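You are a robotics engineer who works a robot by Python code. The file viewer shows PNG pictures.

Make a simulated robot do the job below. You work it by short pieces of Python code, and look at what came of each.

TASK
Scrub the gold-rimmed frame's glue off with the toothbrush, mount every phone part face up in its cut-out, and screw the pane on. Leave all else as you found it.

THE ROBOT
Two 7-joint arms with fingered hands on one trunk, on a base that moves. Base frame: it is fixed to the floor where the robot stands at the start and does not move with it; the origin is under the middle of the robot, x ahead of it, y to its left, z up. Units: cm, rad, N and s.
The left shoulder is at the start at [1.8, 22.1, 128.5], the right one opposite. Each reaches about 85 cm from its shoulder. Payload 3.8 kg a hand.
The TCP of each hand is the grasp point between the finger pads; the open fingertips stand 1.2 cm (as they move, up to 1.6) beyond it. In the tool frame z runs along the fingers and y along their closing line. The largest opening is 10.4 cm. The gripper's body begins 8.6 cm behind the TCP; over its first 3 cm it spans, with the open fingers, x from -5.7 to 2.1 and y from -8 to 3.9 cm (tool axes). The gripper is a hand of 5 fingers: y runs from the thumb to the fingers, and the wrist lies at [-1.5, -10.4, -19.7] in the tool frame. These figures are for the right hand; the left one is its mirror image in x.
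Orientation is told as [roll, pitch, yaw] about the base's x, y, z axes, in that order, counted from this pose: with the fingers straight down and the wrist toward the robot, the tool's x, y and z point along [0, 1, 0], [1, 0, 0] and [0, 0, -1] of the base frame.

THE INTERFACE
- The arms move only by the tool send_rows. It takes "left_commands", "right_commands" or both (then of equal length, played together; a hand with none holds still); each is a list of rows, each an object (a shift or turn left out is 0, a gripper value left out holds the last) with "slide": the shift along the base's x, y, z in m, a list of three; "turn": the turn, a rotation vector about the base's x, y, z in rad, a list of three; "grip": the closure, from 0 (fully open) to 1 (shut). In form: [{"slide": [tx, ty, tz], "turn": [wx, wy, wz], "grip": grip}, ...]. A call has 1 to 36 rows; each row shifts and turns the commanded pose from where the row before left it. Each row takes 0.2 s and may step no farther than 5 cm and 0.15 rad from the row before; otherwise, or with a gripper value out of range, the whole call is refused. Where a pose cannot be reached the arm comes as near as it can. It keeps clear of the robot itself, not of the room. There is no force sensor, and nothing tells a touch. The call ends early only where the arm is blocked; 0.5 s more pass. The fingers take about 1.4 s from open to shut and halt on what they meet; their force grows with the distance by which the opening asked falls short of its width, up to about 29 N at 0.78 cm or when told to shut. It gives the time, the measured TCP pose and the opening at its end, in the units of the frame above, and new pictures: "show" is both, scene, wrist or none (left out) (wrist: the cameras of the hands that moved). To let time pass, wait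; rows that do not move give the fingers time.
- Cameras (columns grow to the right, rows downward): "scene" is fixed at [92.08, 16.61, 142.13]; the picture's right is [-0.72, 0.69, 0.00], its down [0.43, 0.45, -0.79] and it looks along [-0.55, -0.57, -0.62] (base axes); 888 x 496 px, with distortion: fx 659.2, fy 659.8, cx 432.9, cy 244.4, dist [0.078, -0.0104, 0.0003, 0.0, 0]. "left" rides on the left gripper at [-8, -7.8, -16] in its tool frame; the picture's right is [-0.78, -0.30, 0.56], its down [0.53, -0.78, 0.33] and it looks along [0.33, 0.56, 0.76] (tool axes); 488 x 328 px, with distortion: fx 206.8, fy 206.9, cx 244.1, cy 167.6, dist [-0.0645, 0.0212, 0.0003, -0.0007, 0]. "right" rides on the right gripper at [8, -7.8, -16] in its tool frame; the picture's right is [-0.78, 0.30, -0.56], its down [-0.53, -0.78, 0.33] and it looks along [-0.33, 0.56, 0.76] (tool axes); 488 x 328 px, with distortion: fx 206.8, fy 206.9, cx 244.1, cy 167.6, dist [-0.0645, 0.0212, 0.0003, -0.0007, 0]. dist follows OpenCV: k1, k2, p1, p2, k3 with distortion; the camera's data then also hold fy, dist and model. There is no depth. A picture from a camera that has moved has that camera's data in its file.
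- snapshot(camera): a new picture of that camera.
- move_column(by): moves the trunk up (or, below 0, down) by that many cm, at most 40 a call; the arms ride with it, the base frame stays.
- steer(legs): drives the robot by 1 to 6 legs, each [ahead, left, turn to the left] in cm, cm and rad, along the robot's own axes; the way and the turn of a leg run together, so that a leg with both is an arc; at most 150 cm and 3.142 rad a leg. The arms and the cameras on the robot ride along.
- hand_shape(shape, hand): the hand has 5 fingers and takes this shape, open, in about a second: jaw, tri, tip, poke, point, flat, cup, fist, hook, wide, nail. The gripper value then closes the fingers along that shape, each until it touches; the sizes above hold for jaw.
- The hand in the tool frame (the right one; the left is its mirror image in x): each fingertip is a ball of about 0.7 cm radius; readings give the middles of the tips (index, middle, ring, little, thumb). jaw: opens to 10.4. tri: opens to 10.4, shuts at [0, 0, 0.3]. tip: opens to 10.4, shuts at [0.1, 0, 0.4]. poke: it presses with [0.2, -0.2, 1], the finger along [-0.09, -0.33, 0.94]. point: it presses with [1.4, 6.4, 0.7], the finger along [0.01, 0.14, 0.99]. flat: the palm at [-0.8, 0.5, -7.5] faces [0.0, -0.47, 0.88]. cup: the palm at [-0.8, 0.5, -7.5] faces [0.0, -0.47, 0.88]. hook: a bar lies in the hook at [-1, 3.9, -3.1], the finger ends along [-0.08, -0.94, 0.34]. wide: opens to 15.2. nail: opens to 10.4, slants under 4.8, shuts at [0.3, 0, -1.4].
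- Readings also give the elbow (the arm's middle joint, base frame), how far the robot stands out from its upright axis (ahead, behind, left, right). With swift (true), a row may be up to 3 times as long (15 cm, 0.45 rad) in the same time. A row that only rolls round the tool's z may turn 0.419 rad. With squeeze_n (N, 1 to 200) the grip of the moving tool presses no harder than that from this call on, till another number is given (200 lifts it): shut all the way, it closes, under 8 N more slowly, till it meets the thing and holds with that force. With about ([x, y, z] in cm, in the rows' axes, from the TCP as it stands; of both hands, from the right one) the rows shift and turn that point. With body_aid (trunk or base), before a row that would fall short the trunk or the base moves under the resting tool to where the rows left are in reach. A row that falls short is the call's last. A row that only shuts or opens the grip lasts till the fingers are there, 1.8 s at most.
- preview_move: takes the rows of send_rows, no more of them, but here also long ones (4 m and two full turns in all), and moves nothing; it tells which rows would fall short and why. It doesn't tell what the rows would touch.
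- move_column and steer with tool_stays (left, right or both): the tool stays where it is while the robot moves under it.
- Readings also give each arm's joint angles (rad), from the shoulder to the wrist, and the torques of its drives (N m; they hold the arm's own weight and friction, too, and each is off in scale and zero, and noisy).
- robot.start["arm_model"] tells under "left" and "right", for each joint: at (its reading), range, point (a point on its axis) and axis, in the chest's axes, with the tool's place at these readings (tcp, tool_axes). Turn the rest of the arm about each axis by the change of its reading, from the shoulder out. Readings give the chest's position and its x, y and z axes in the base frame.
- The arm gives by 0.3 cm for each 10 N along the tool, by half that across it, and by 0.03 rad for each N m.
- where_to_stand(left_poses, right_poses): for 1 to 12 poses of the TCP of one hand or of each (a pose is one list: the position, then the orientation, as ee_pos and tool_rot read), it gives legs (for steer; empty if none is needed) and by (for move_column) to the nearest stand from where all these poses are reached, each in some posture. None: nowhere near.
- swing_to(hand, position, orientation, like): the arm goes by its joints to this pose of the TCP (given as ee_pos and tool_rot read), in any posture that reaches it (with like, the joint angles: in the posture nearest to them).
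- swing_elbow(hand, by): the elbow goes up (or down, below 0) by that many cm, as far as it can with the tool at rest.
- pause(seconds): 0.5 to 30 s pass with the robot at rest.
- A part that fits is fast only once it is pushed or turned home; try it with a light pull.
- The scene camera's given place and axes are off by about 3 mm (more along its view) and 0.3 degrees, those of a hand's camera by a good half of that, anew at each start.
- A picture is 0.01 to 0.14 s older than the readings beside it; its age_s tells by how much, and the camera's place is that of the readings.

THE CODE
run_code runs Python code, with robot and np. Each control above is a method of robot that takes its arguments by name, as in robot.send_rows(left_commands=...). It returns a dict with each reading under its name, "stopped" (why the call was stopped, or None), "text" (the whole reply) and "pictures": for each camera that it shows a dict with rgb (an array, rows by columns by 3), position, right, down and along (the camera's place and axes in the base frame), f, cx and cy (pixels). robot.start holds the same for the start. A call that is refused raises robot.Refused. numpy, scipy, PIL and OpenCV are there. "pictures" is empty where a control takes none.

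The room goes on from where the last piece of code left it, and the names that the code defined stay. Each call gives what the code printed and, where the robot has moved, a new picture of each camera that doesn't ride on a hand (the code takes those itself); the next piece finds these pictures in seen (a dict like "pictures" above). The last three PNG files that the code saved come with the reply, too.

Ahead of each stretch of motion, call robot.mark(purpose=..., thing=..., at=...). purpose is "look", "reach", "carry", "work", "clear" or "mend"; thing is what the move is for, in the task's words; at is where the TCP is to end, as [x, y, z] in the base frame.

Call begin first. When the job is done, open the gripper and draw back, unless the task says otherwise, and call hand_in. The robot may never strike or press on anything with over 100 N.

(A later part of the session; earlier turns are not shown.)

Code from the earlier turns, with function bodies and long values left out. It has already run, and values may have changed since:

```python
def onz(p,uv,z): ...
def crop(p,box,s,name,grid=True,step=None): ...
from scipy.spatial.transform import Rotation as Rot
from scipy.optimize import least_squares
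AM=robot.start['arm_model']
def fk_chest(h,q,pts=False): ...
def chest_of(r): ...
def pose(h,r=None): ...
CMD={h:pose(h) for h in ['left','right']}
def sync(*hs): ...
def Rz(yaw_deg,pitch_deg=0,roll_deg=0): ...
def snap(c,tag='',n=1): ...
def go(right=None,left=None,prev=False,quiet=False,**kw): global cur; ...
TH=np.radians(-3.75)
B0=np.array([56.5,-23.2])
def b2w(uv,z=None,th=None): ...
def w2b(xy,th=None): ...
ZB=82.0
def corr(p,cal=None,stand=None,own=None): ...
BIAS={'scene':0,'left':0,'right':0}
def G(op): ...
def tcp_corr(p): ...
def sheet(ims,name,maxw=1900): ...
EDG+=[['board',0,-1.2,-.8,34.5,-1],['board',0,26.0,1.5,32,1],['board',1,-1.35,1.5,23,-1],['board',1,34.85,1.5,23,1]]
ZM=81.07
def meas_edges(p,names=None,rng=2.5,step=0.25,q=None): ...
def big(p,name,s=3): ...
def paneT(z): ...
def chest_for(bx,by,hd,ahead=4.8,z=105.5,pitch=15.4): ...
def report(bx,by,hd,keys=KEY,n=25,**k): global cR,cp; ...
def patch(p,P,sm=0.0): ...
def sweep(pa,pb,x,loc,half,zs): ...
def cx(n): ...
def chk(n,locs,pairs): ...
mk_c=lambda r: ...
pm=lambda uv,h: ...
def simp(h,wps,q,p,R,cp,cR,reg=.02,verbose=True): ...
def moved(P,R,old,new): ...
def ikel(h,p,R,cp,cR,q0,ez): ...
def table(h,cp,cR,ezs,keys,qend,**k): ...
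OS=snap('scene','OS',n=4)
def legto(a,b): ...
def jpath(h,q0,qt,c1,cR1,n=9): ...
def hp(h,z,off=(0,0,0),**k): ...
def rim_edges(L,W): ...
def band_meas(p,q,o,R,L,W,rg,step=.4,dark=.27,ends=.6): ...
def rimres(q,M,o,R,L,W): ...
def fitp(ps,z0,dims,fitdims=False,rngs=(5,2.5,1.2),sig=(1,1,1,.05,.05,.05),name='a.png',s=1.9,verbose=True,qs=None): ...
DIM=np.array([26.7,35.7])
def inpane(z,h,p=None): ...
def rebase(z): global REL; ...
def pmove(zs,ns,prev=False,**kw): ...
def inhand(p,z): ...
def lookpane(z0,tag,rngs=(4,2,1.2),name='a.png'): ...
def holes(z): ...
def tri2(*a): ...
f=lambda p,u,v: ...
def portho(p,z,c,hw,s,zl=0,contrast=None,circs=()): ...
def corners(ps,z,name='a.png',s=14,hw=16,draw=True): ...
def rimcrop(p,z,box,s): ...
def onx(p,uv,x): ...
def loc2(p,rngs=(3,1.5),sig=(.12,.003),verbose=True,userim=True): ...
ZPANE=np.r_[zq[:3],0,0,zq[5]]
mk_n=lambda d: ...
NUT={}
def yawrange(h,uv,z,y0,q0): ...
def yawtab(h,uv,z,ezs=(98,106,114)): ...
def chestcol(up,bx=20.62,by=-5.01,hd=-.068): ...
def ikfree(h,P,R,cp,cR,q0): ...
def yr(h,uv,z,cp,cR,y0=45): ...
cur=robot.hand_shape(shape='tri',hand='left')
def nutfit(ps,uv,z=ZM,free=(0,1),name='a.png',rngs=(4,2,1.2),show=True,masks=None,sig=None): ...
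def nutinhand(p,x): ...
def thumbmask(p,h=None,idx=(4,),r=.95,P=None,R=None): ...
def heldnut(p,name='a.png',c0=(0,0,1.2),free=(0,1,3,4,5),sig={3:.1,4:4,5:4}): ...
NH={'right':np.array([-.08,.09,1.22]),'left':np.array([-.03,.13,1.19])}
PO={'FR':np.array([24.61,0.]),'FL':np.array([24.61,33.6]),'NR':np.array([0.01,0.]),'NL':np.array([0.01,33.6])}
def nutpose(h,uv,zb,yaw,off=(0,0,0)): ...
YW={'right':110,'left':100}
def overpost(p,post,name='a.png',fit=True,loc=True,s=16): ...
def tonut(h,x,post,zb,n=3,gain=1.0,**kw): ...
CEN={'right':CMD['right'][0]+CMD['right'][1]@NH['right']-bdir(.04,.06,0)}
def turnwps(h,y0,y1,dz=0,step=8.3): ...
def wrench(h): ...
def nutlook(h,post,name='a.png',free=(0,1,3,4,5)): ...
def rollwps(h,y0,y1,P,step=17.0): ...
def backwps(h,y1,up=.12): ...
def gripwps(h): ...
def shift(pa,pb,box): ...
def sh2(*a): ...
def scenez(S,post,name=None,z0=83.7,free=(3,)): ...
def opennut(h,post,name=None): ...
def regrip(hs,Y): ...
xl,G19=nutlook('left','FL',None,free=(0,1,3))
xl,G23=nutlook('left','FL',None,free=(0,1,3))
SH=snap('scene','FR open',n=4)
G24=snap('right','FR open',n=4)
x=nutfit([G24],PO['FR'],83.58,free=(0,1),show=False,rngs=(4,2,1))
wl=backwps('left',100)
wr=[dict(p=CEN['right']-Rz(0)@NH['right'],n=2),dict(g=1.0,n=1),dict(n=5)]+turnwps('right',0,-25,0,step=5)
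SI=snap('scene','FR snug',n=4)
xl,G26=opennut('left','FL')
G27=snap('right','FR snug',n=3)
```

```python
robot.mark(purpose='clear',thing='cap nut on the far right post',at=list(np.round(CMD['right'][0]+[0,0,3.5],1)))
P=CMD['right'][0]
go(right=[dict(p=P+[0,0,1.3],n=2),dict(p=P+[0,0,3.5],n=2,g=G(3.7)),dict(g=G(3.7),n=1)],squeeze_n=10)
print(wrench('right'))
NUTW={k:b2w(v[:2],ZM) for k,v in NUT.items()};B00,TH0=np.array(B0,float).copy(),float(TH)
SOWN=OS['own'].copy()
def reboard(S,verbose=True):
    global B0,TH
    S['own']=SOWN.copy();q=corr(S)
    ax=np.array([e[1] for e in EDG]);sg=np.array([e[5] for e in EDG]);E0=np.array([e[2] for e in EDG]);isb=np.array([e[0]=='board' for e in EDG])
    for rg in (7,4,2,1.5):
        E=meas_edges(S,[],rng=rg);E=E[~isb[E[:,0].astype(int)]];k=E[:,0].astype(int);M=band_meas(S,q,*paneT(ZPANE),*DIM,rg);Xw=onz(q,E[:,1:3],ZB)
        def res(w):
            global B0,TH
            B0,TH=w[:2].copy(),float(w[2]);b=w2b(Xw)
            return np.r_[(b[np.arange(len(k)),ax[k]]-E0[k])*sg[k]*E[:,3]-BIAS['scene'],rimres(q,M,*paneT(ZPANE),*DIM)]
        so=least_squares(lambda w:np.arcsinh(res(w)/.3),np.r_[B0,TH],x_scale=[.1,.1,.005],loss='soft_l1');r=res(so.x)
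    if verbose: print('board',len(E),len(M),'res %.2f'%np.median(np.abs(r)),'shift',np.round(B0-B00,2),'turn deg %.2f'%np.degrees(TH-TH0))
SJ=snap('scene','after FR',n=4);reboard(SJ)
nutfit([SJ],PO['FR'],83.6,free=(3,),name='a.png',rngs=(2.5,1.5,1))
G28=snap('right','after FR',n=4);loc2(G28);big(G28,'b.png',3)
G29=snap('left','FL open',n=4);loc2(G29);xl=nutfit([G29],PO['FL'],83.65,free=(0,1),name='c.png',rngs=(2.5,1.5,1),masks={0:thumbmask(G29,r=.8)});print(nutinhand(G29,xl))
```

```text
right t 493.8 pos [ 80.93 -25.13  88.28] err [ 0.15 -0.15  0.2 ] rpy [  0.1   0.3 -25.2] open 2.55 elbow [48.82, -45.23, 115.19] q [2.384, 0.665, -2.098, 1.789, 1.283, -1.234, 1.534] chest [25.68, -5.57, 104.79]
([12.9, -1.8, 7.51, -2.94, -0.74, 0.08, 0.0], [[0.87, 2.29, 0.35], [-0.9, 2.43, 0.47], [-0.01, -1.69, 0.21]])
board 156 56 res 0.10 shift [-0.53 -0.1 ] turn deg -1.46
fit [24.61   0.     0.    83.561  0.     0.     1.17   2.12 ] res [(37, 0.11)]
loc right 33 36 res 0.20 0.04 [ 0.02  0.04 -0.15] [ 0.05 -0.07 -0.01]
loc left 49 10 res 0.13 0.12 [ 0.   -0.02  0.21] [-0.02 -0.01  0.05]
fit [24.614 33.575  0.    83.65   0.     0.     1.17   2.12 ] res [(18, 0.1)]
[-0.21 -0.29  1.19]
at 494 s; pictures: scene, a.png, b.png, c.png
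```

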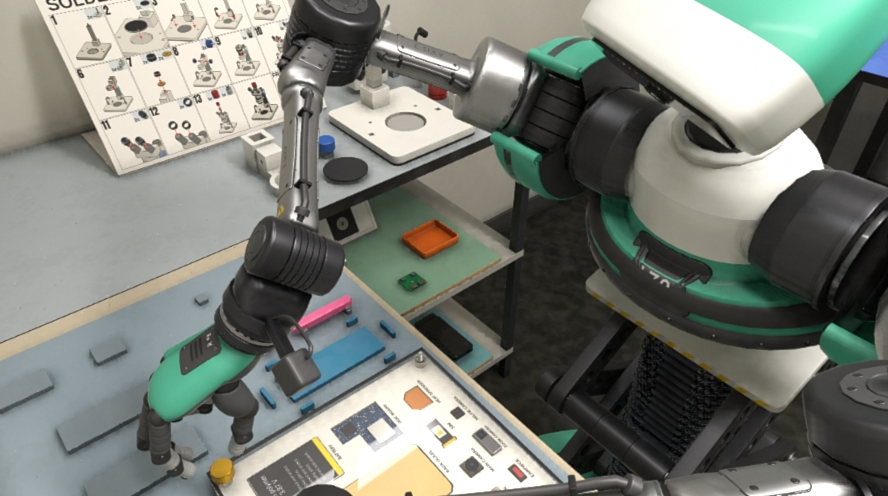

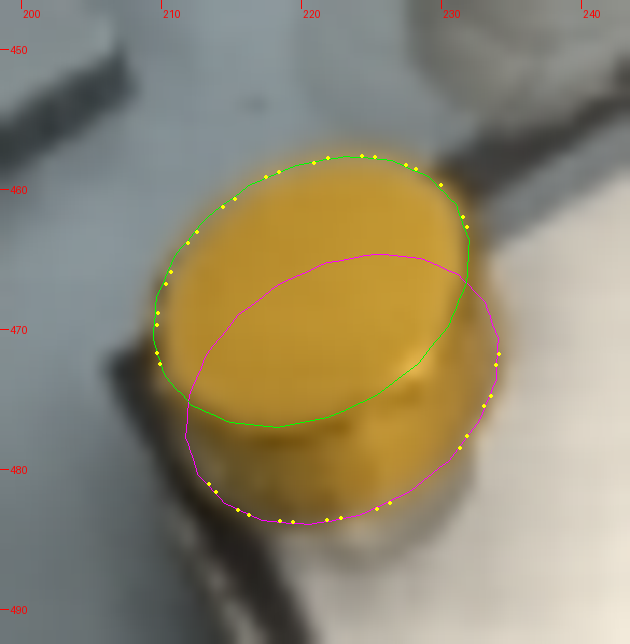

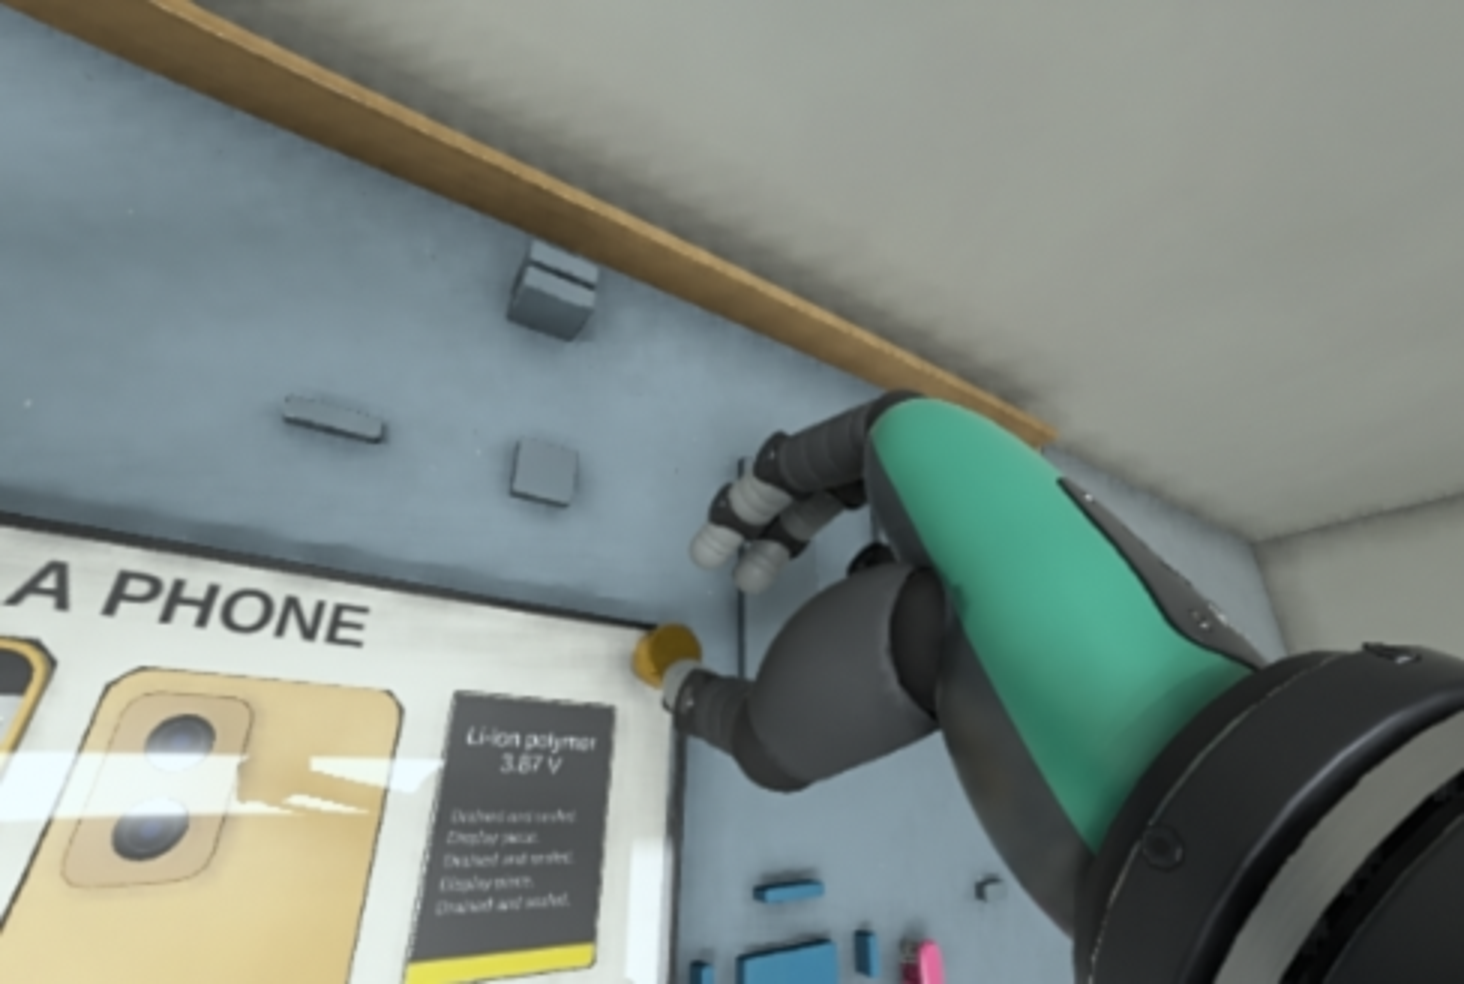

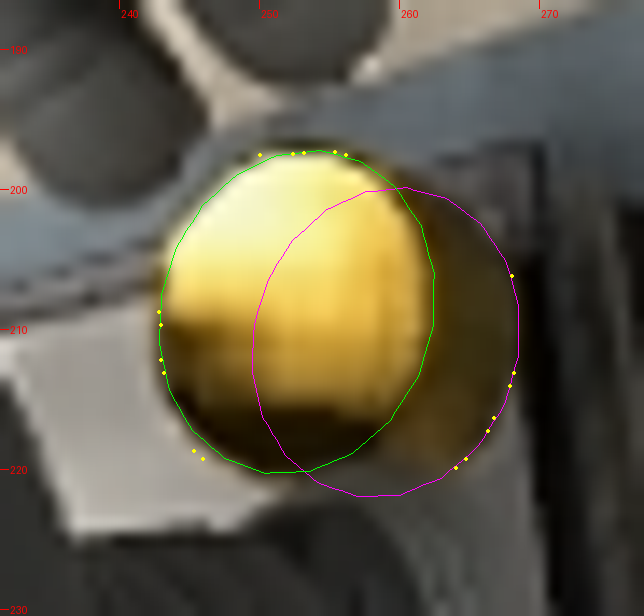

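```python
def recentre(h,inh,want=None):
    want=np.array([NH[h][0],NH[h][1],1.07]) if want is None else want
    CEN[h]=CMD[h][0]+CMD[h][1]@NH[h]+CMD[h][1]@(np.array(inh)-want)
def strain(h):
    t=np.array(cur[h+'_fingertips']);return dict(dy=round(t[0,1]-t[1,1],2),thx=round(t[4,0],2),tau=cur[h+'_joint torques'][6],open=cur[h+'_opening'],err=np.round(pose(h)[0]-CMD[h][0],2).tolist())
robot.mark(purpose='work',thing='cap nut on the far left post',at=list(np.round(b2w(PO['FL'],83.58+1.1),1)))
recentre('left',(-.21,-.29,1.19));R=Rz(100)
go(left=[dict(p=CEN['left']-R@NH['left'],n=2),dict(g=1.0,n=1)],squeeze_n=10);print(strain('left'))
go(left=turnwps('left',100,10,0));print(strain('left'))
G30=snap('left','FL 910',n=3);crop(G30,(222,175,287,235),12,'a.png')
```

```text
left t 495.7 pos [83.6   7.99 84.71] err [-0.19 -0.06  0.39] rpy [-0.1  0.1 99.9] open 1.78 elbow [59.35, 18.52, 110.68] q [2.152, 0.227, -2.101, 1.086, 1.689, -1.861, 2.524] chest [25.68, -5.53, 104.79]
{'dy': np.float64(-0.41), 'thx': np.float64(0.2), 'tau': 0.01, 'open': 1.78, 'err': [-0.19, -0.06, 0.39]}
left t 498.3 pos [83.77  7.79 84.55] err [ 0.08 -0.36  0.23] rpy [-0.2 -0.2  9.9] open 1.64 elbow [53.88, 32.23, 114.02] q [2.351, 0.723, -2.182, 1.815, 1.201, -1.068, 1.456] chest [25.62, -5.54, 105.12]
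{'dy': np.float64(-0.22), 'thx': np.float64(0.17), 'tau': -0.35, 'open': 1.64, 'err': [0.08, -0.36, 0.23]}
at 498 s; pictures: scene, a.png
```

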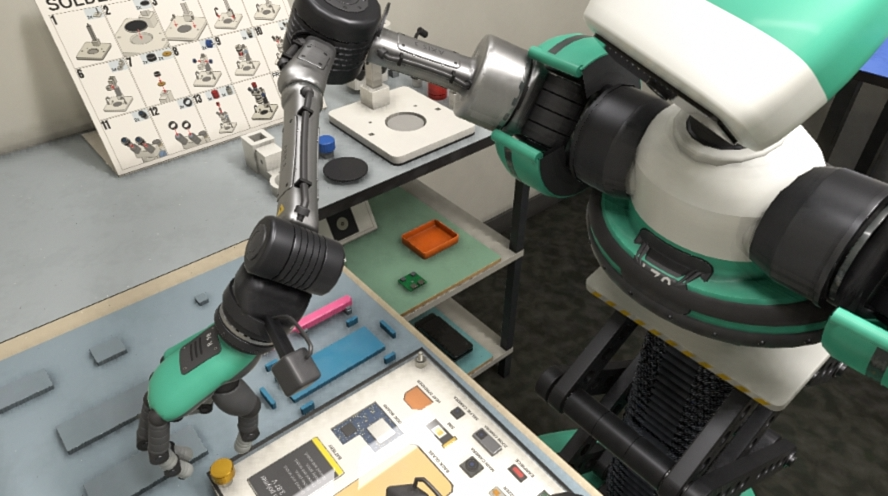

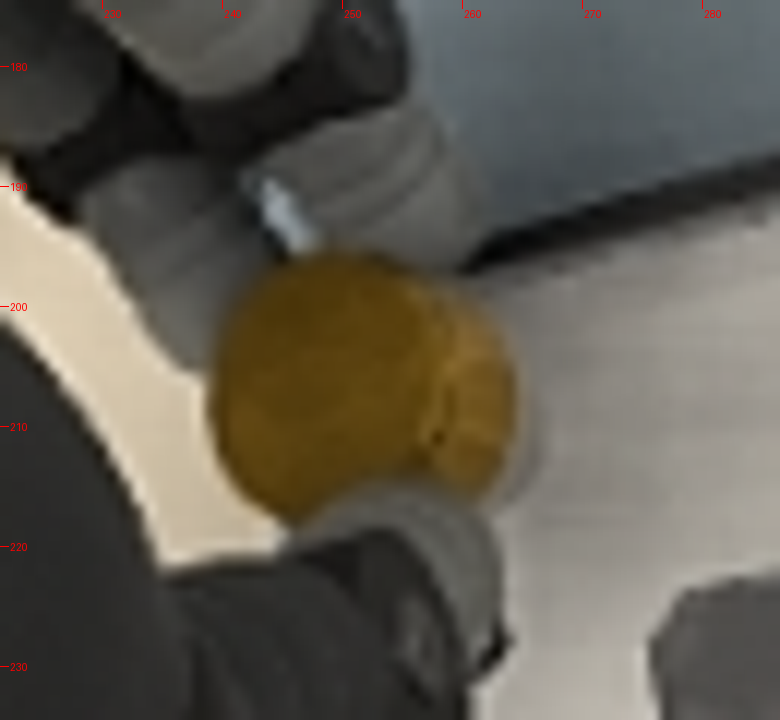

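```python
def axes_chest(h,q):
    m=AM[h];R=np.eye(3);A=[]
    for i in range(7):
        a=np.array(m['axis'][i]);a=a/np.linalg.norm(a);A.append(R@a);R=R@Rot.from_rotvec(a*(q[i]-m['at'][i])).as_matrix()
    return np.array(A)
def twist(h,q=None,tau=None):
    q=np.array(cur[h+'_joint angles'] if q is None else q);tau=np.array(cur[h+'_joint torques'] if tau is None else tau)[-3:]
    A=axes_chest(h,q)[4:];a,B,J=fk_chest(h,q,True);M=np.linalg.solve(A,tau);r=a-J[5];r/=np.linalg.norm(r)
    return round(float(M@r)/.88,3),np.round(B.T@M,2).tolist()
D=[('right','free110',[1.885,.513,-1.651,.888,2.285,-1.583,-1.62],[.78,-.08,.02]),('right','free110',[1.902,.508,-1.688,.883,2.311,-1.573,-1.628],[.74,-.14,-.02]),
('right','110deg',[2.04,.866,-1.806,1.829,1.122,-1.07,1.047],[-.13,.39,.07]),('right','325',[2.309,.796,-2.119,1.833,1.237,-.923,1.122],[-.75,.53,.04]),('right','430',[2.122,.209,-2.04,1.094,1.639,-1.878,2.515],[-1.15,-.55,.1]),
('right','540',[2.349,.778,-2.164,1.833,1.258,-.899,1.131],[-1.07,.67,.03]),('right','755',[2.313,.785,-2.138,1.826,1.244,-.909,1.126],[-.5,.89,.11]),('right','860',[2.117,.204,-2.044,1.093,1.641,-1.874,2.525],[-.64,-.41,.08]),
('right','970',[2.335,.778,-2.161,1.833,1.248,-.899,1.134],[-.88,.44,-.02]),('right','1075',[2.14,.195,-2.077,1.087,1.679,-1.861,2.52],[-.5,-1.13,-.08]),('right','1185',[2.327,.777,-2.147,1.833,1.239,-.908,1.141],[-1.29,-1.48,-.24]),('right','free0',[2.327,.78,-2.147,1.831,1.243,-.916,1.136],[-.52,.37,-.05]),
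('left','105',[2.314,.853,-2.117,1.845,1.216,-.948,1.117],[-.02,.8,.01]),('left','205',[1.916,.656,-1.7,1.04,2.313,-1.421,-1.45],[.44,.26,-.05]),('left','310',[2.34,.824,-2.175,1.834,1.232,-.918,1.143],[-.47,.51,.05]),('left','410',[1.923,.66,-1.71,1.049,2.316,-1.415,-1.452],[.78,.12,-.04]),
('left','515',[2.32,.843,-2.145,1.84,1.22,-.927,1.133],[-.56,.69,.06]),('left','615',[1.923,.656,-1.7,1.044,2.307,-1.426,-1.445],[1.03,.25,.06]),('left','720',[2.344,.824,-2.173,1.836,1.232,-.915,1.141],[-.39,.44,-.11]),('left','820',[1.939,.654,-1.744,1.045,2.344,-1.405,-1.457],[.9,.2,0]),('left','free100',[2.161,.241,-2.101,1.112,1.693,-1.859,2.532],[-.2,-.17,-.04])]
for h,n,q,t in D: print(h,n,twist(h,q,t))
print('left now',twist('left'),cur['left_joint torques'])
loc2(G30);x=nutfit([G30],PO['FL'],83.6,free=(3,),show=False,rngs=(2.5,1.5,1),masks={0:thumbmask(G30)})
SK=snap('scene','x',n=3);reboard(SK)
```

```text
right free110 (-0.045, [-0.78, 0.05, -0.01])
right free110 (-0.097, [-0.75, 0.07, -0.07])
right 110deg (0.007, [-0.36, 0.24, -0.09])
right 325 (-0.049, [-1.1, 0.07, -0.0])
right 430 (-0.088, [-1.13, 0.56, -0.3])
right 540 (-0.086, [-1.54, 0.03, 0.02])
right 755 (-0.044, [-1.03, 0.46, -0.21])
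right 860 (-0.016, [-0.71, 0.28, -0.11])
right 970 (-0.1, [-1.19, -0.07, 0.03])
right 1075 (-0.146, [-1.24, -0.22, 0.07])
right 1185 (0.027, [-0.7, -1.7, 0.98])
right free0 (-0.124, [-0.72, 0.03, -0.09])
left 105 (0.144, [-0.38, -0.57, 0.42])
left 205 (0.056, [-0.48, 0.19, -0.08])
left 310 (0.04, [-0.78, -0.19, 0.08])
left 410 (0.102, [-0.8, 0.04, 0.02])
left 515 (0.062, [-0.97, -0.28, 0.14])
left 615 (-0.008, [-1.06, 0.06, -0.12])
left 720 (0.207, [-0.55, -0.12, 0.23])
left 820 (0.054, [-0.93, 0.08, -0.06])
left free100 (0.08, [-0.27, -0.04, 0.08])
left now (0.386, [-0.35, 0.36, 0.17]) [11.63, -1.2, 5.56, -2.47, -0.49, -0.14, -0.35]
loc left 38 40 res 0.10 0.13 [-0.06  0.08  0.08] [-0.24  0.05  0.4 ]
fit [24.61 33.6   0.   83.61  0.    0.    1.17  2.12] res [(23, 0.1)]
board 158 58 res 0.10 shift [-0.53 -0.1 ] turn deg -1.45
at 498 s; pictures: none, as the robot has not moved
```

```python
NUTB={k:w2b(v) for k,v in NUTW.items()};print(NUTB)
for up in (16,19,22,25):
    cp_,cR_=chestcol(up)
    print(up,[(n,yr(h,uv,84.7,cp_,cR_,y)) for n,h,uv,y in (('NR','right',(0,0),90),('NL','right',(0,33.6),75),('NL','left',(0,33.6),90))],
          [(n,yr('right',NUTB[n],82.3,cp_,cR_,15)) for n in 'AB'])
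```

```text
{'A': array([  7.642, -19.679]), 'D': array([30.293, 15.441]), 'C': array([ 30.335, -30.557]), 'B': array([  0.216, -28.   ])}
16 [('NR', [15, 225]), ('NL', [-30, 150]), ('NL', [75, -240])] [('A', [-120, 180]), ('B', [-135, 165])]
19 [('NR', [-75, 225]), ('NL', [-30, 135]), ('NL', [75, -225])] [('A', [-120, 165]), ('B', [-135, 165])]
22 [('NR', [-75, 225]), ('NL', [-30, 135]), ('NL', [75, -225])] [('A', [-135, 165]), ('B', [-135, 165])]
25 [('NR', [-90, 225]), ('NL', [-15, 120]), ('NL', [90, -225])] [('A', [-150, 150]), ('B', None)]
at 498 s; pictures: none, as the robot has not moved
```

```python
robot.mark(purpose='clear',thing='cap nut on the far left post',at=list(np.round(CMD['left'][0]+[0,0,22],1)))
P=CMD['left'][0]
go(left=[dict(n=2,g0=G(2.0),g=G(3.5)),dict(p=P+[0,0,2.5],n=1,g=G(3.7))])
G31=snap('left','after FL',n=4);loc2(G31);nutfit([G31],PO['FL'],83.6,free=(3,),name='a.png',rngs=(2.5,1.5,1),masks={0:thumbmask(G31,r=.8)})
cur=robot.move_column(by=20);print(cur['text']);sync()
c1,cR1=chest_of(cur)
YA=0
wr=[dict(p=b2w([12,-14],97),R=Rz(-10),n=5),dict(p=b2w(NUTB['A'],ZM+4.6),R=Rz(YA),n=5)]
wl=[dict(p=b2w([8,47],97),R=Rz(-20),n=10)]
for h,w in (('right',wr),('left',wl)): simp(h,w,np.array(cur[h+'_joint angles']),*pose(h),c1,cR1)
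r=go(right=wr+[dict(p=b2w(NUTB['A'],ZM+1.2),n=2),dict(p=b2w(NUTB['A'],87),n=2),dict(p=b2w((3,10),88),R=Rz(60),n=8),dict(p=b2w((0,33.6),85),R=Rz(120),n=8)],left=wl,prev=True)
```

```text
left t 501.2 pos [83.54  8.04 87.14] err [-0.15 -0.11  0.32] rpy [-0.2 -0.2 10. ] open 3.73 elbow [52.84, 32.39, 115.14] q [2.409, 0.733, -2.178, 1.817, 1.258, -1.089, 1.412] chest [25.68, -5.49, 105.13]
loc left 40 51 res 0.09 0.08 [0.08 0.02 0.18] [-0.1   0.03  0.08]
fit [24.61  33.6    0.    83.597  0.     0.     1.17   2.12 ] res [(30, 0.1)]
t: 504.3
left_ee_pos: [83.78, 8.03, 106.86]
left_tool_rot: [0.003, -0.006, 0.173]
left_opening: 3.73
left_shape: tri
left_fingertips: [[-0.82, 2.57, 0.45], [0.73, 2.52, 0.35], [2.43, -0.75, -5.57], [3.6, -0.79, -6.27], [-0.01, -2.65, 0.25]]
left_joint angles: [1.459, 0.674, -1.335, 1.508, 0.869, -1.379, 1.075]
left_joint torques: [15.46, 0.21, 7.12, 2.19, -0.47, 0.37, 0.03]
left_elbow: [50.05, 30.75, 122.78]
right_ee_pos: [80.9, -25.02, 107.99]
right_tool_rot: [-0.002, 0.007, -0.442]
right_opening: 3.72
right_shape: tri
right_fingertips: [[0.93, 2.48, 0.47], [-0.9, 2.54, 0.33], [-2.58, -0.63, -5.52], [-3.68, -0.71, -6.22], [0.03, -2.8, 0.17]]
right_joint angles: [1.47, 0.59, -1.311, 1.48, 0.834, -1.51, 1.201]
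right_joint torques: [15.69, 1.24, 8.08, 1.13, -0.81, 0.38, 0.07]
right_elbow: [46.22, -42.98, 123.09]
trunk travel left (down, up): [-33.2, 12.4]
robot x, y, heading: [20.61, -5.05, -0.068]
stands out: [67.9, 33.7, 45.5, 43.5]
chest position: [19.13, -4.95, 125.99]
chest axes: [[0.9966, -0.0699, -0.0436], [0.07, 0.9975, -0.0001], [0.0435, -0.003, 0.999]]
right [ 12. -14.] 97.0 [ 1.19  1.33 -1.38  2.05  0.83 -1.02  1.03] e 0.00 margin 0.46 elbow [ 29. -56. 122.] wrist [  1. -15.] 117
right [  7.6 -19.7] 85.7 [ 1.    1.44 -1.54  1.93  0.69 -0.56  0.91] e 0.00 margin 0.47 elbow [ 25. -56. 122.] wrist [ -3. -22.] 105
left [ 8. 47.] 97.0 [ 1.2   1.47 -1.42  2.05  1.14 -0.76  0.46] e 0.00 margin 0.46 elbow [ 32.  45. 124.] wrist [-2. 51.] 117
preview 30 every row is in reach
left fingertips at the last pose, as now bent (base frame): [[70.5, 21.1, 96.7], [71.1, 22.6, 96.8], [68.6, 25.4, 102.7], [68.9, 26.4, 103.3], [65.9, 23.6, 96.8]]
right fingertips at the last pose, as now bent (base frame): [[57.2, 11.9, 84.8], [58.7, 12.8, 84.8], [61.8, 10.8, 90.7], [62.9, 11.3, 91.3], [60.6, 7.8, 84.9]]
at 504 s; pictures: scene, a.png
```

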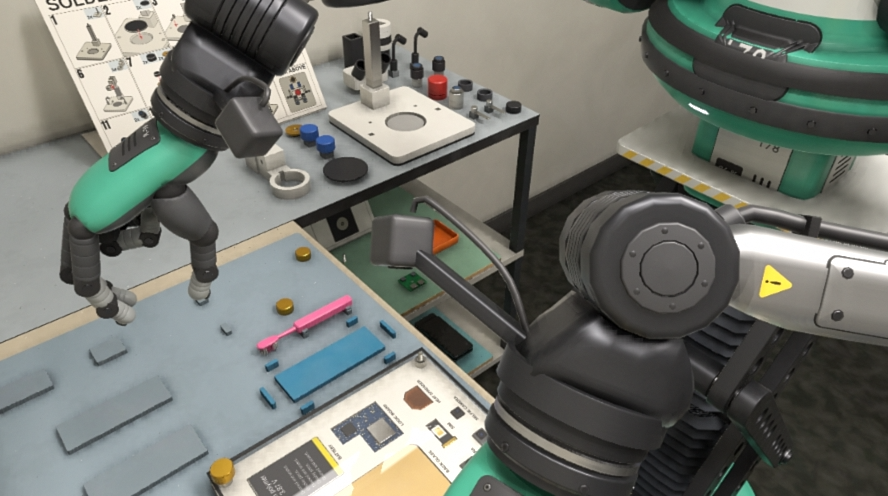

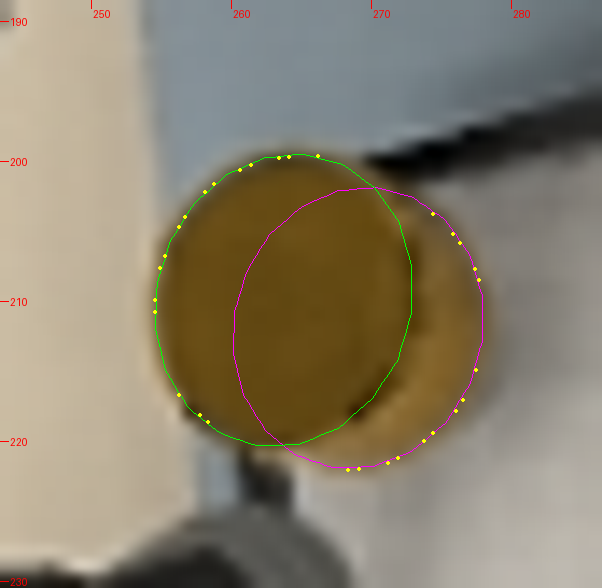

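```python
robot.mark(purpose='reach',thing='third cap nut',at=list(np.round(b2w(NUTB['A'],ZM+1.15),1)))
wr=[dict(p=b2w([12,-15],96),R=Rz(-8),n=5),dict(p=b2w(NUTB['A'],ZM+4.0),R=Rz(YA),n=5)]
wl=[dict(p=b2w([12,49],98),R=Rz(-25),n=10)]
go(right=wr,left=wl)
H1_=snap('right','nutA',n=3);xa=nutfit([H1_],NUTB['A'],name='a.png');print(nutinhand(H1_,xa))
x_=nutfit([H1_],NUTB['A'],free=(0,1,3),show=False);print(nutinhand(H1_,x_));big(H1_,'b.png',2)
```

```text
right t 506.8 pos [ 61.66 -43.67  85.25] err [-0.03 -0.05  0.18] rpy [ 0.2 -0.3  0. ] open 3.72 elbow [25.15, -56.31, 121.42] q [0.895, 1.433, -1.44, 1.922, 0.677, -0.55, 0.913] chest [19.03, -4.97, 126.05]
left t 506.8 pos [72.46 24.26 98.24] err [-0.15 -0.07  0.24] rpy [ -0.1   0.1 -24.5] open 3.73 elbow [34.5, 44.35, 122.97] q [1.164, 1.382, -1.304, 1.859, 1.346, -0.785, 0.162] chest [19.03, -4.97, 126.05]
fit [  7.756 -19.865   0.     81.07    0.      0.      1.17    2.12 ] res [(21, 0.07)]
[-0.04 -0.07  4.25]
fit [  7.811 -19.902   0.     80.943   0.      0.      1.17    2.12 ] res [(24, 0.08)]
[-0.09 -0.02  4.38]
at 507 s; pictures: scene, a.png, b.png
```

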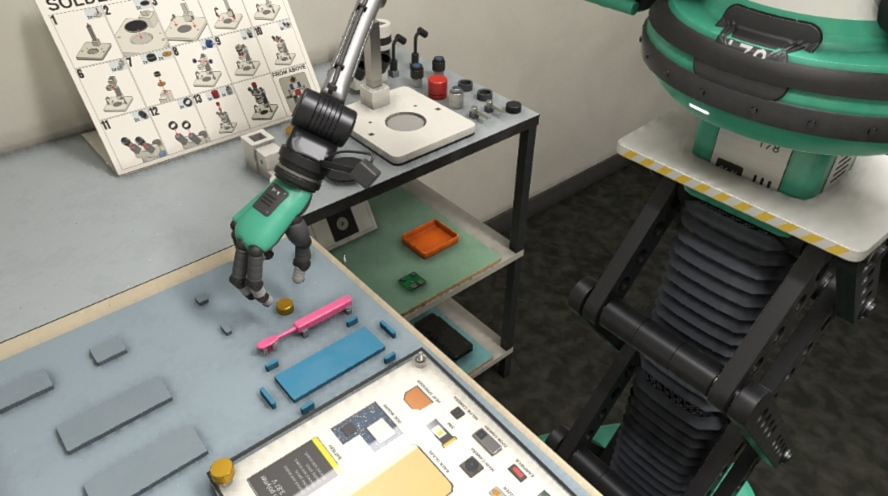

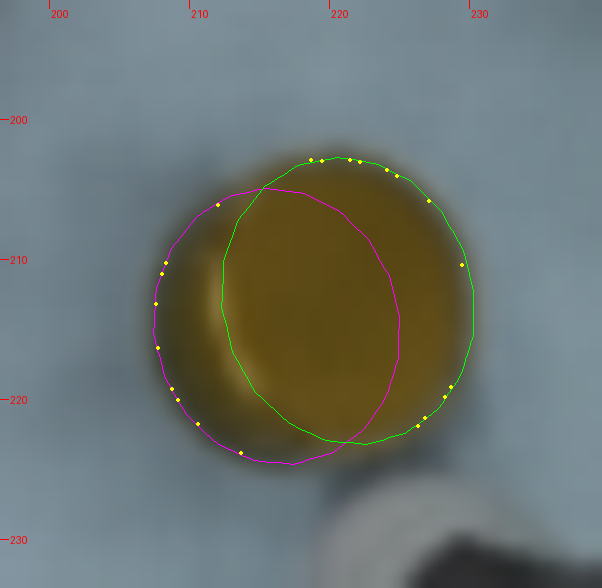

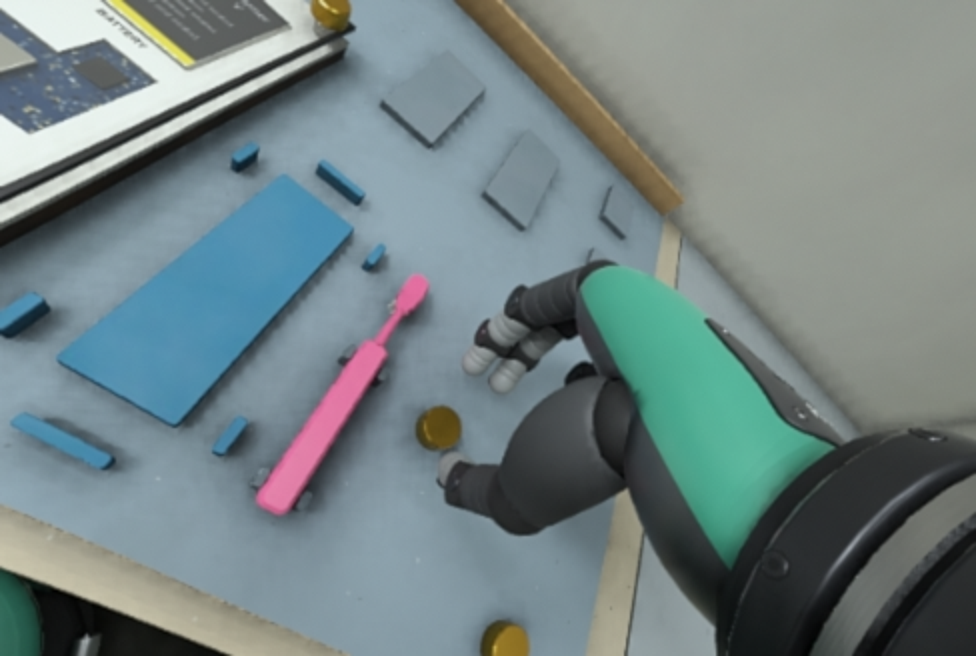

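```python
def picknut(h,p,x,zin=1.12,lift=5.5):
    P,R=tcp_corr(p);d=R@(R.T@(b2w(x[:2],x[3])-P)-[-.03,.03,zin]);P0=CMD[h][0].copy()
    go(**{h:[dict(p=P0+d*[1,1,.55],n=2),dict(p=P0+d,n=3,g0=G(3.7),g=G(3.0))]})
    go(**{h:[dict(g=1.0,n=1)]},squeeze_n=10);z0=pose(h)[0][2]-ZM;print(z0,cur[h+'_fingertips'])
    if not 1.2<cur[h+'_opening']<2.2: print('odd grip');return
    return z0
z0=picknut('right',H1_,xa)
if z0:
    robot.mark(purpose='carry',thing='third cap nut',at=list(np.round(b2w(PO['NL'],85),1)))
    P=CMD['right'][0];go(right=[dict(p=P+[0,0,1.0],n=1),dict(p=P+[0,0,5.5],n=2)])
    H2_=snap('right','nutA held',n=4);x=heldnut(H2_,'a.png',(0,0,z0));print(cur['right_fingertips'])
```

```text
right t 508.3 pos [ 61.67 -43.61  82.17] err [0.06 0.02 0.24] rpy [ 0.2 -0.3  0. ] open 2.77 elbow [25.65, -55.71, 120.34] q [0.841, 1.374, -1.449, 1.85, 0.581, -0.506, 0.984] chest [19.05, -4.94, 126.05]
right t 509.1 pos [ 61.66 -43.61  82.31] err [0.05 0.02 0.38] rpy [ 0.2 -0.2  0. ] open 1.41 elbow [26.16, -55.8, 120.24] q [0.843, 1.375, -1.449, 1.852, 0.586, -0.508, 0.981] chest [19.0, -4.94, 126.05]
1.240000000000009 [[0.97, 1.5, 0.39], [-0.86, 1.35, 0.52], [-2.58, -0.63, -5.52], [-3.6, -0.77, -6.2], [0.06, -1.77, 0.34]]
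right t 510.1 pos [ 61.45 -43.56  87.67] err [-0.16  0.07  0.24] rpy [ 0.1 -0.3  0. ] open 1.47 elbow [24.11, -56.52, 122.64] q [0.908, 1.475, -1.4, 1.977, 0.738, -0.592, 0.869] chest [19.04, -4.96, 126.05]
fit [  7.741 -19.698   0.     86.496   1.138  -0.785   1.17    2.12 ] res [(24, 0.08)]
  in hand [-0.03  0.07  1.26] axis in tool deg [1.  0.4]
[[0.91, 1.42, 0.42], [-0.95, 1.28, 0.36], [-2.45, -0.65, -6.3], [-3.62, -0.74, -6.74], [0.08, -1.68, 0.27]]
at 510 s; pictures: scene, a.png
```

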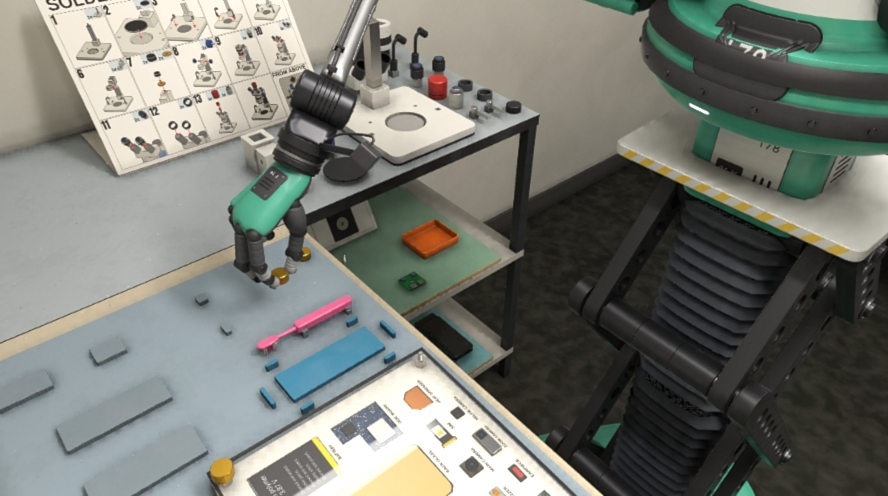

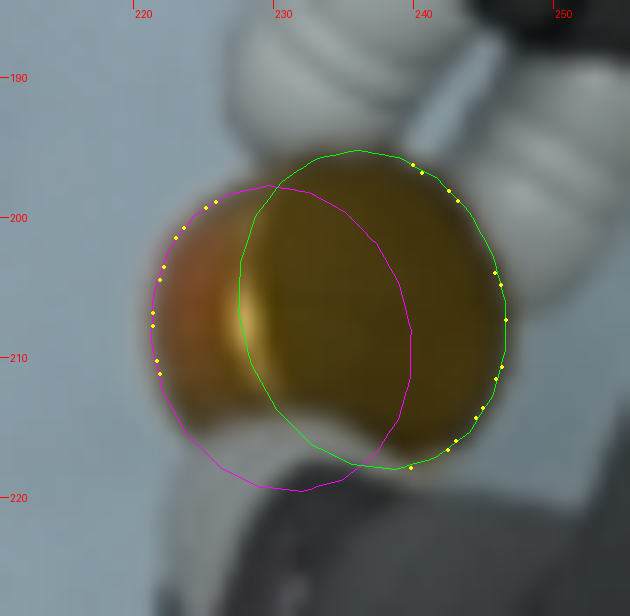

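```python
NH['right']=np.array([0,.04,1.2])
wr=[dict(nutpose('right',(4,8),87.3,60),n=9),dict(nutpose('right',PO['NL'],85.3,120),n=9)]
simp('right',wr,np.array(cur['right_joint angles']),*pose('right'),*chest_of(cur))
go(right=wr);YW['right']=120
H3_=snap('right','over NL',n=4);xr,i1=overpost(H3_,'NL');big(H3_,'b.png',2)
```

```text
right [4. 8.] 88.5 [ 1.09  0.95 -1.5   1.96  1.21 -0.71 -0.1 ] e 0.00 margin 0.46 elbow [ 37. -50. 116.] wrist [ 1. -2.] 108
right [ 0.  33.6] 86.5 [ 1.13 -0.04 -1.51  1.06  1.72 -1.13 -1.23] e 0.00 margin 0.36 elbow [ 48. -25. 113.] wrist [ 7. 26.] 106
right t 514.3 pos [59.2   9.99 86.85] err [-0.02 -0.12  0.35] rpy [  0.   -0.5 120.2] open 1.47 elbow [47.56, -24.73, 112.94] q [1.147, -0.044, -1.517, 1.054, 1.749, -1.126, -1.239] chest [19.11, -5.15, 126.0]
loc right 89 23 res 0.07 0.07 [-0.03  0.04 -0.07] [ 0.14 -0.14  0.05]
fit [ 0.045 33.493  0.    85.566  0.     0.     1.17   2.12 ] res [(17, 0.06)]
  in hand [-0.02 -0.03  1.2 ] axis in tool deg [ 0.2 -0.6]
  nut - post [ 0.03 -0.11] bottom z 85.57
at 514 s; pictures: scene, a.png, b.png
```

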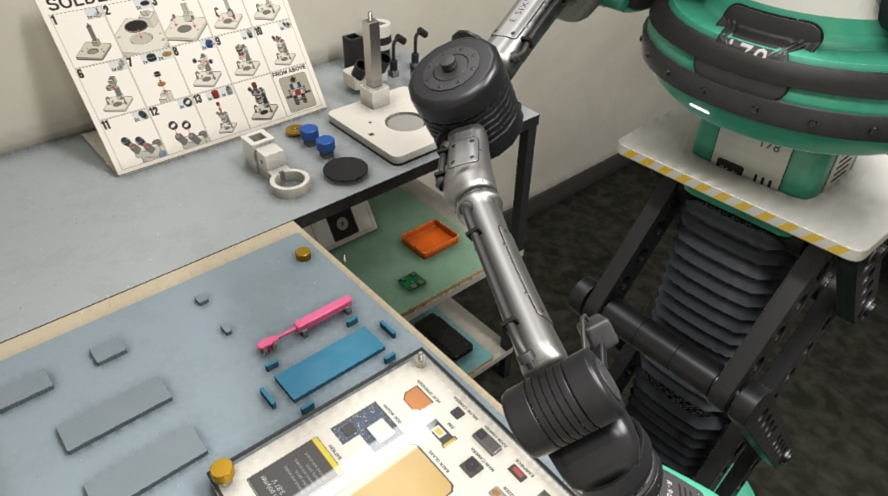

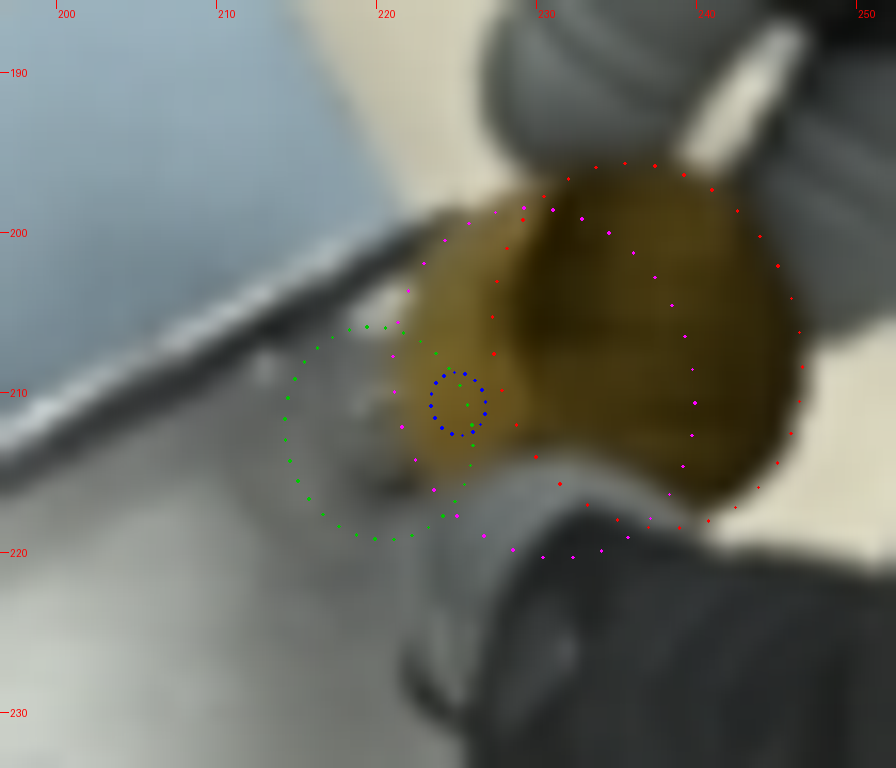

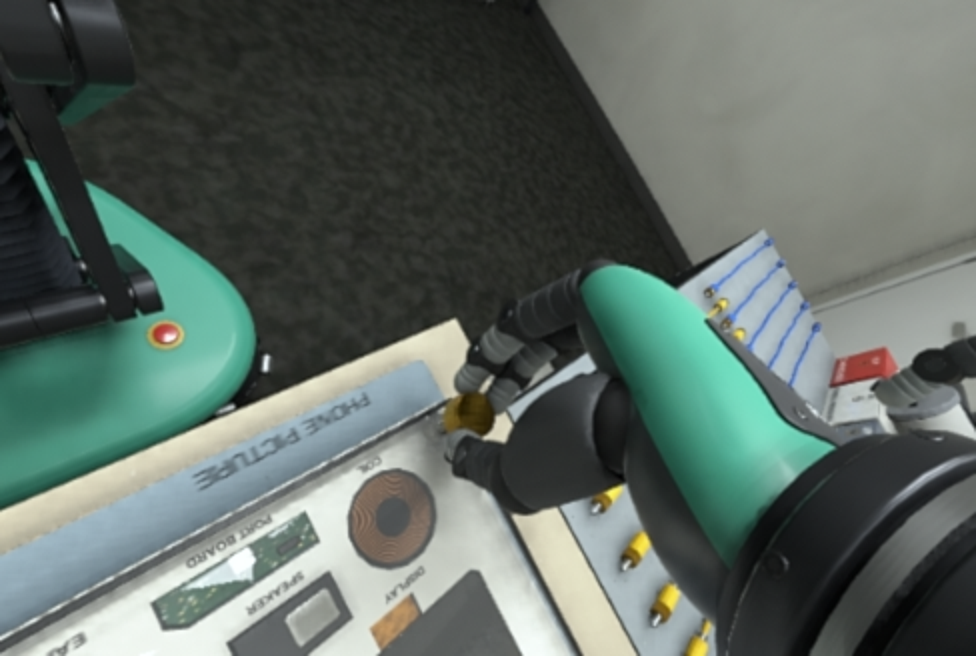

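```python
import inspect
robot.mark(purpose='work',thing='cap nut on the near left post',at=[float(v) for v in np.round(b2w(PO['NL'],84.8),1)])
tonut('right',xr,'NL',84.5,n=4)
p=snap('right','NL over',n=4)
xr,im=overpost(p,'NL','a.png')
print(nutinhand(p,xr),wrench('right'))
```

```text
right t 515.4 pos [59.29 10.08 85.7 ] err [ 0.1  -0.14  0.27] rpy [ -0.1  -0.5 120.2] open 1.47 elbow [47.49, -24.57, 112.59] q [1.127, -0.059, -1.518, 1.019, 1.742, -1.117, -1.262] chest [19.0, -5.07, 126.18]
loc right 82 23 res 0.10 0.08 [-0.06 -0.05  0.04] [ 0.13 -0.14 -0.02]
fit [ 0.019 33.607  0.    84.513  0.     0.     1.17   2.12 ] res [(19, 0.11)]
  in hand [-0.    0.01  1.2 ] axis in tool deg [ 0.2 -0.5]
  nut - post [0.01 0.01] bottom z 84.51
[-0.    0.01  1.2 ] ([13.21, -4.34, 6.45, 3.2, 0.65, 0.31, 0.0], [[0.91, 1.42, 0.42], [-0.95, 1.28, 0.36], [0.08, -1.68, 0.27]])
at 515 s; pictures: scene, a.png
```

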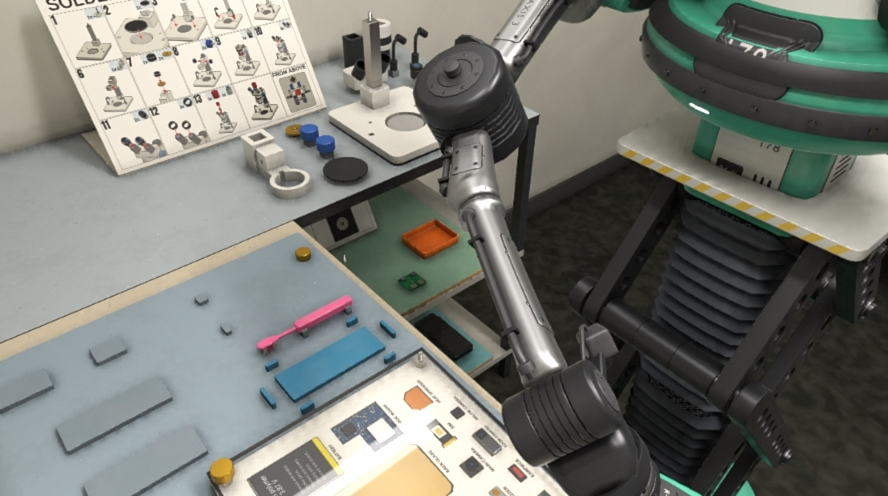

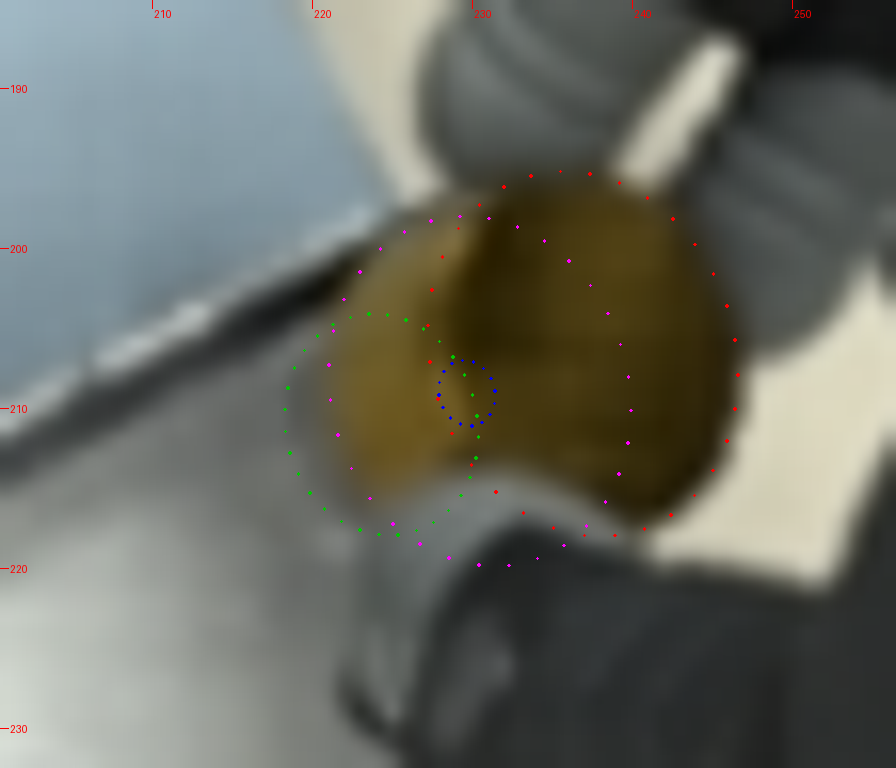

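```python
tonut('right',xr,'NL',83.68,n=5,gain=0)
p=snap('right','NL on',n=4)
xr,im=overpost(p,'NL','a.png')
print(nutinhand(p,xr),wrench('right'),twist('right'),strain('right'))
```

```text
right t 516.7 pos [59.35 10.22 84.93] err [ 0.16 -0.    0.33] rpy [ -0.1  -0.6 120.2] open 1.47 elbow [47.23, -24.42, 112.29] q [1.114, -0.066, -1.52, 0.998, 1.74, -1.112, -1.281] chest [18.98, -5.08, 126.18]
loc right 83 23 res 0.11 0.08 [ 0.02 -0.03  0.07] [ 0.09 -0.13  0.03]
fit [ 0.015 33.623  0.    83.767  0.     0.     1.17   2.12 ] res [(16, 0.09)]
  in hand [-0.02  0.03  1.2 ] axis in tool deg [ 0.2 -0.5]
  nut - post [0.   0.02] bottom z 83.77
[-0.02  0.03  1.2 ] ([11.87, -3.8, 5.77, 2.66, 0.34, 0.22, -0.04], [[0.88, 1.4, 0.32], [-0.95, 1.28, 0.36], [0.08, -1.68, 0.27]]) (-0.061, [-0.45, -0.1, 0.03]) {'dy': np.float64(0.12), 'thx': np.float64(0.08), 'tau': -0.04, 'open': 1.47, 'err': [0.16, -0.0, 0.33]}
at 517 s; pictures: scene, a.png
```

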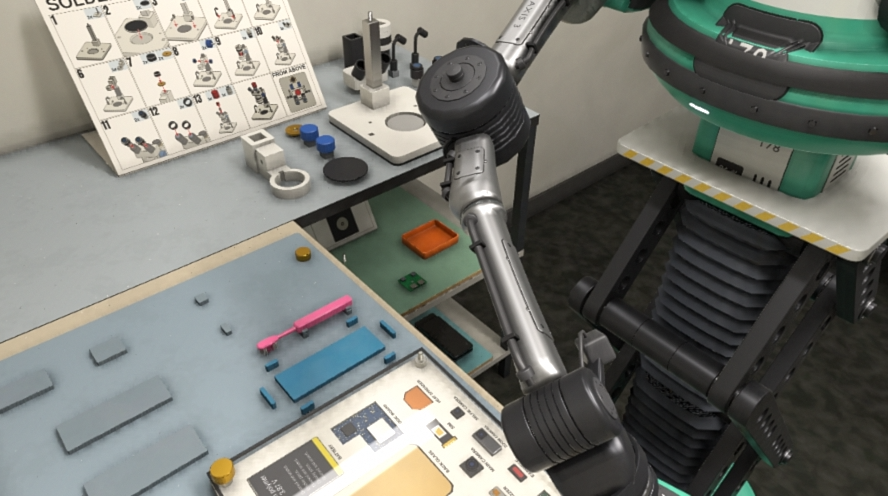

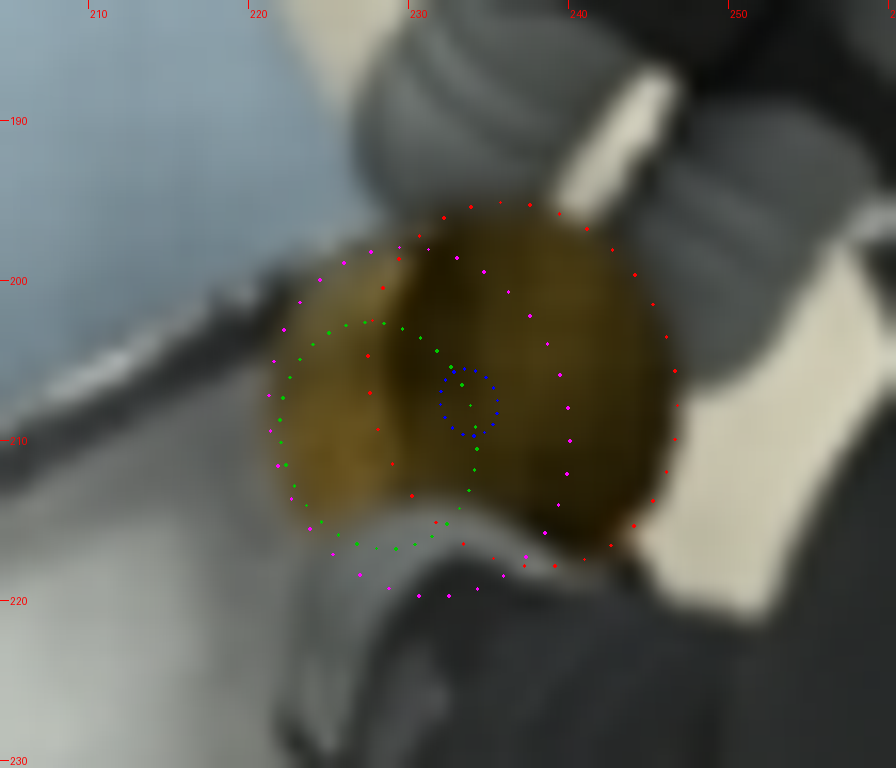

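```python
CEN['right']=CMD['right'][0]+CMD['right'][1]@NH['right']
c0=CEN['right'].copy()
w=turnwps('right',120,-20,dz=-.08)
r=go(right=w,prev=True)
```

```text
preview 17 every row is in reach
right fingertips at the last pose, as now bent (base frame): [[60.8, 10.7, 84.6], [60.1, 9.0, 84.4], [57.9, 8.1, 91.4], [57.3, 7.0, 91.9], [57.7, 10.8, 84.5]]
at 517 s; pictures: scene
```

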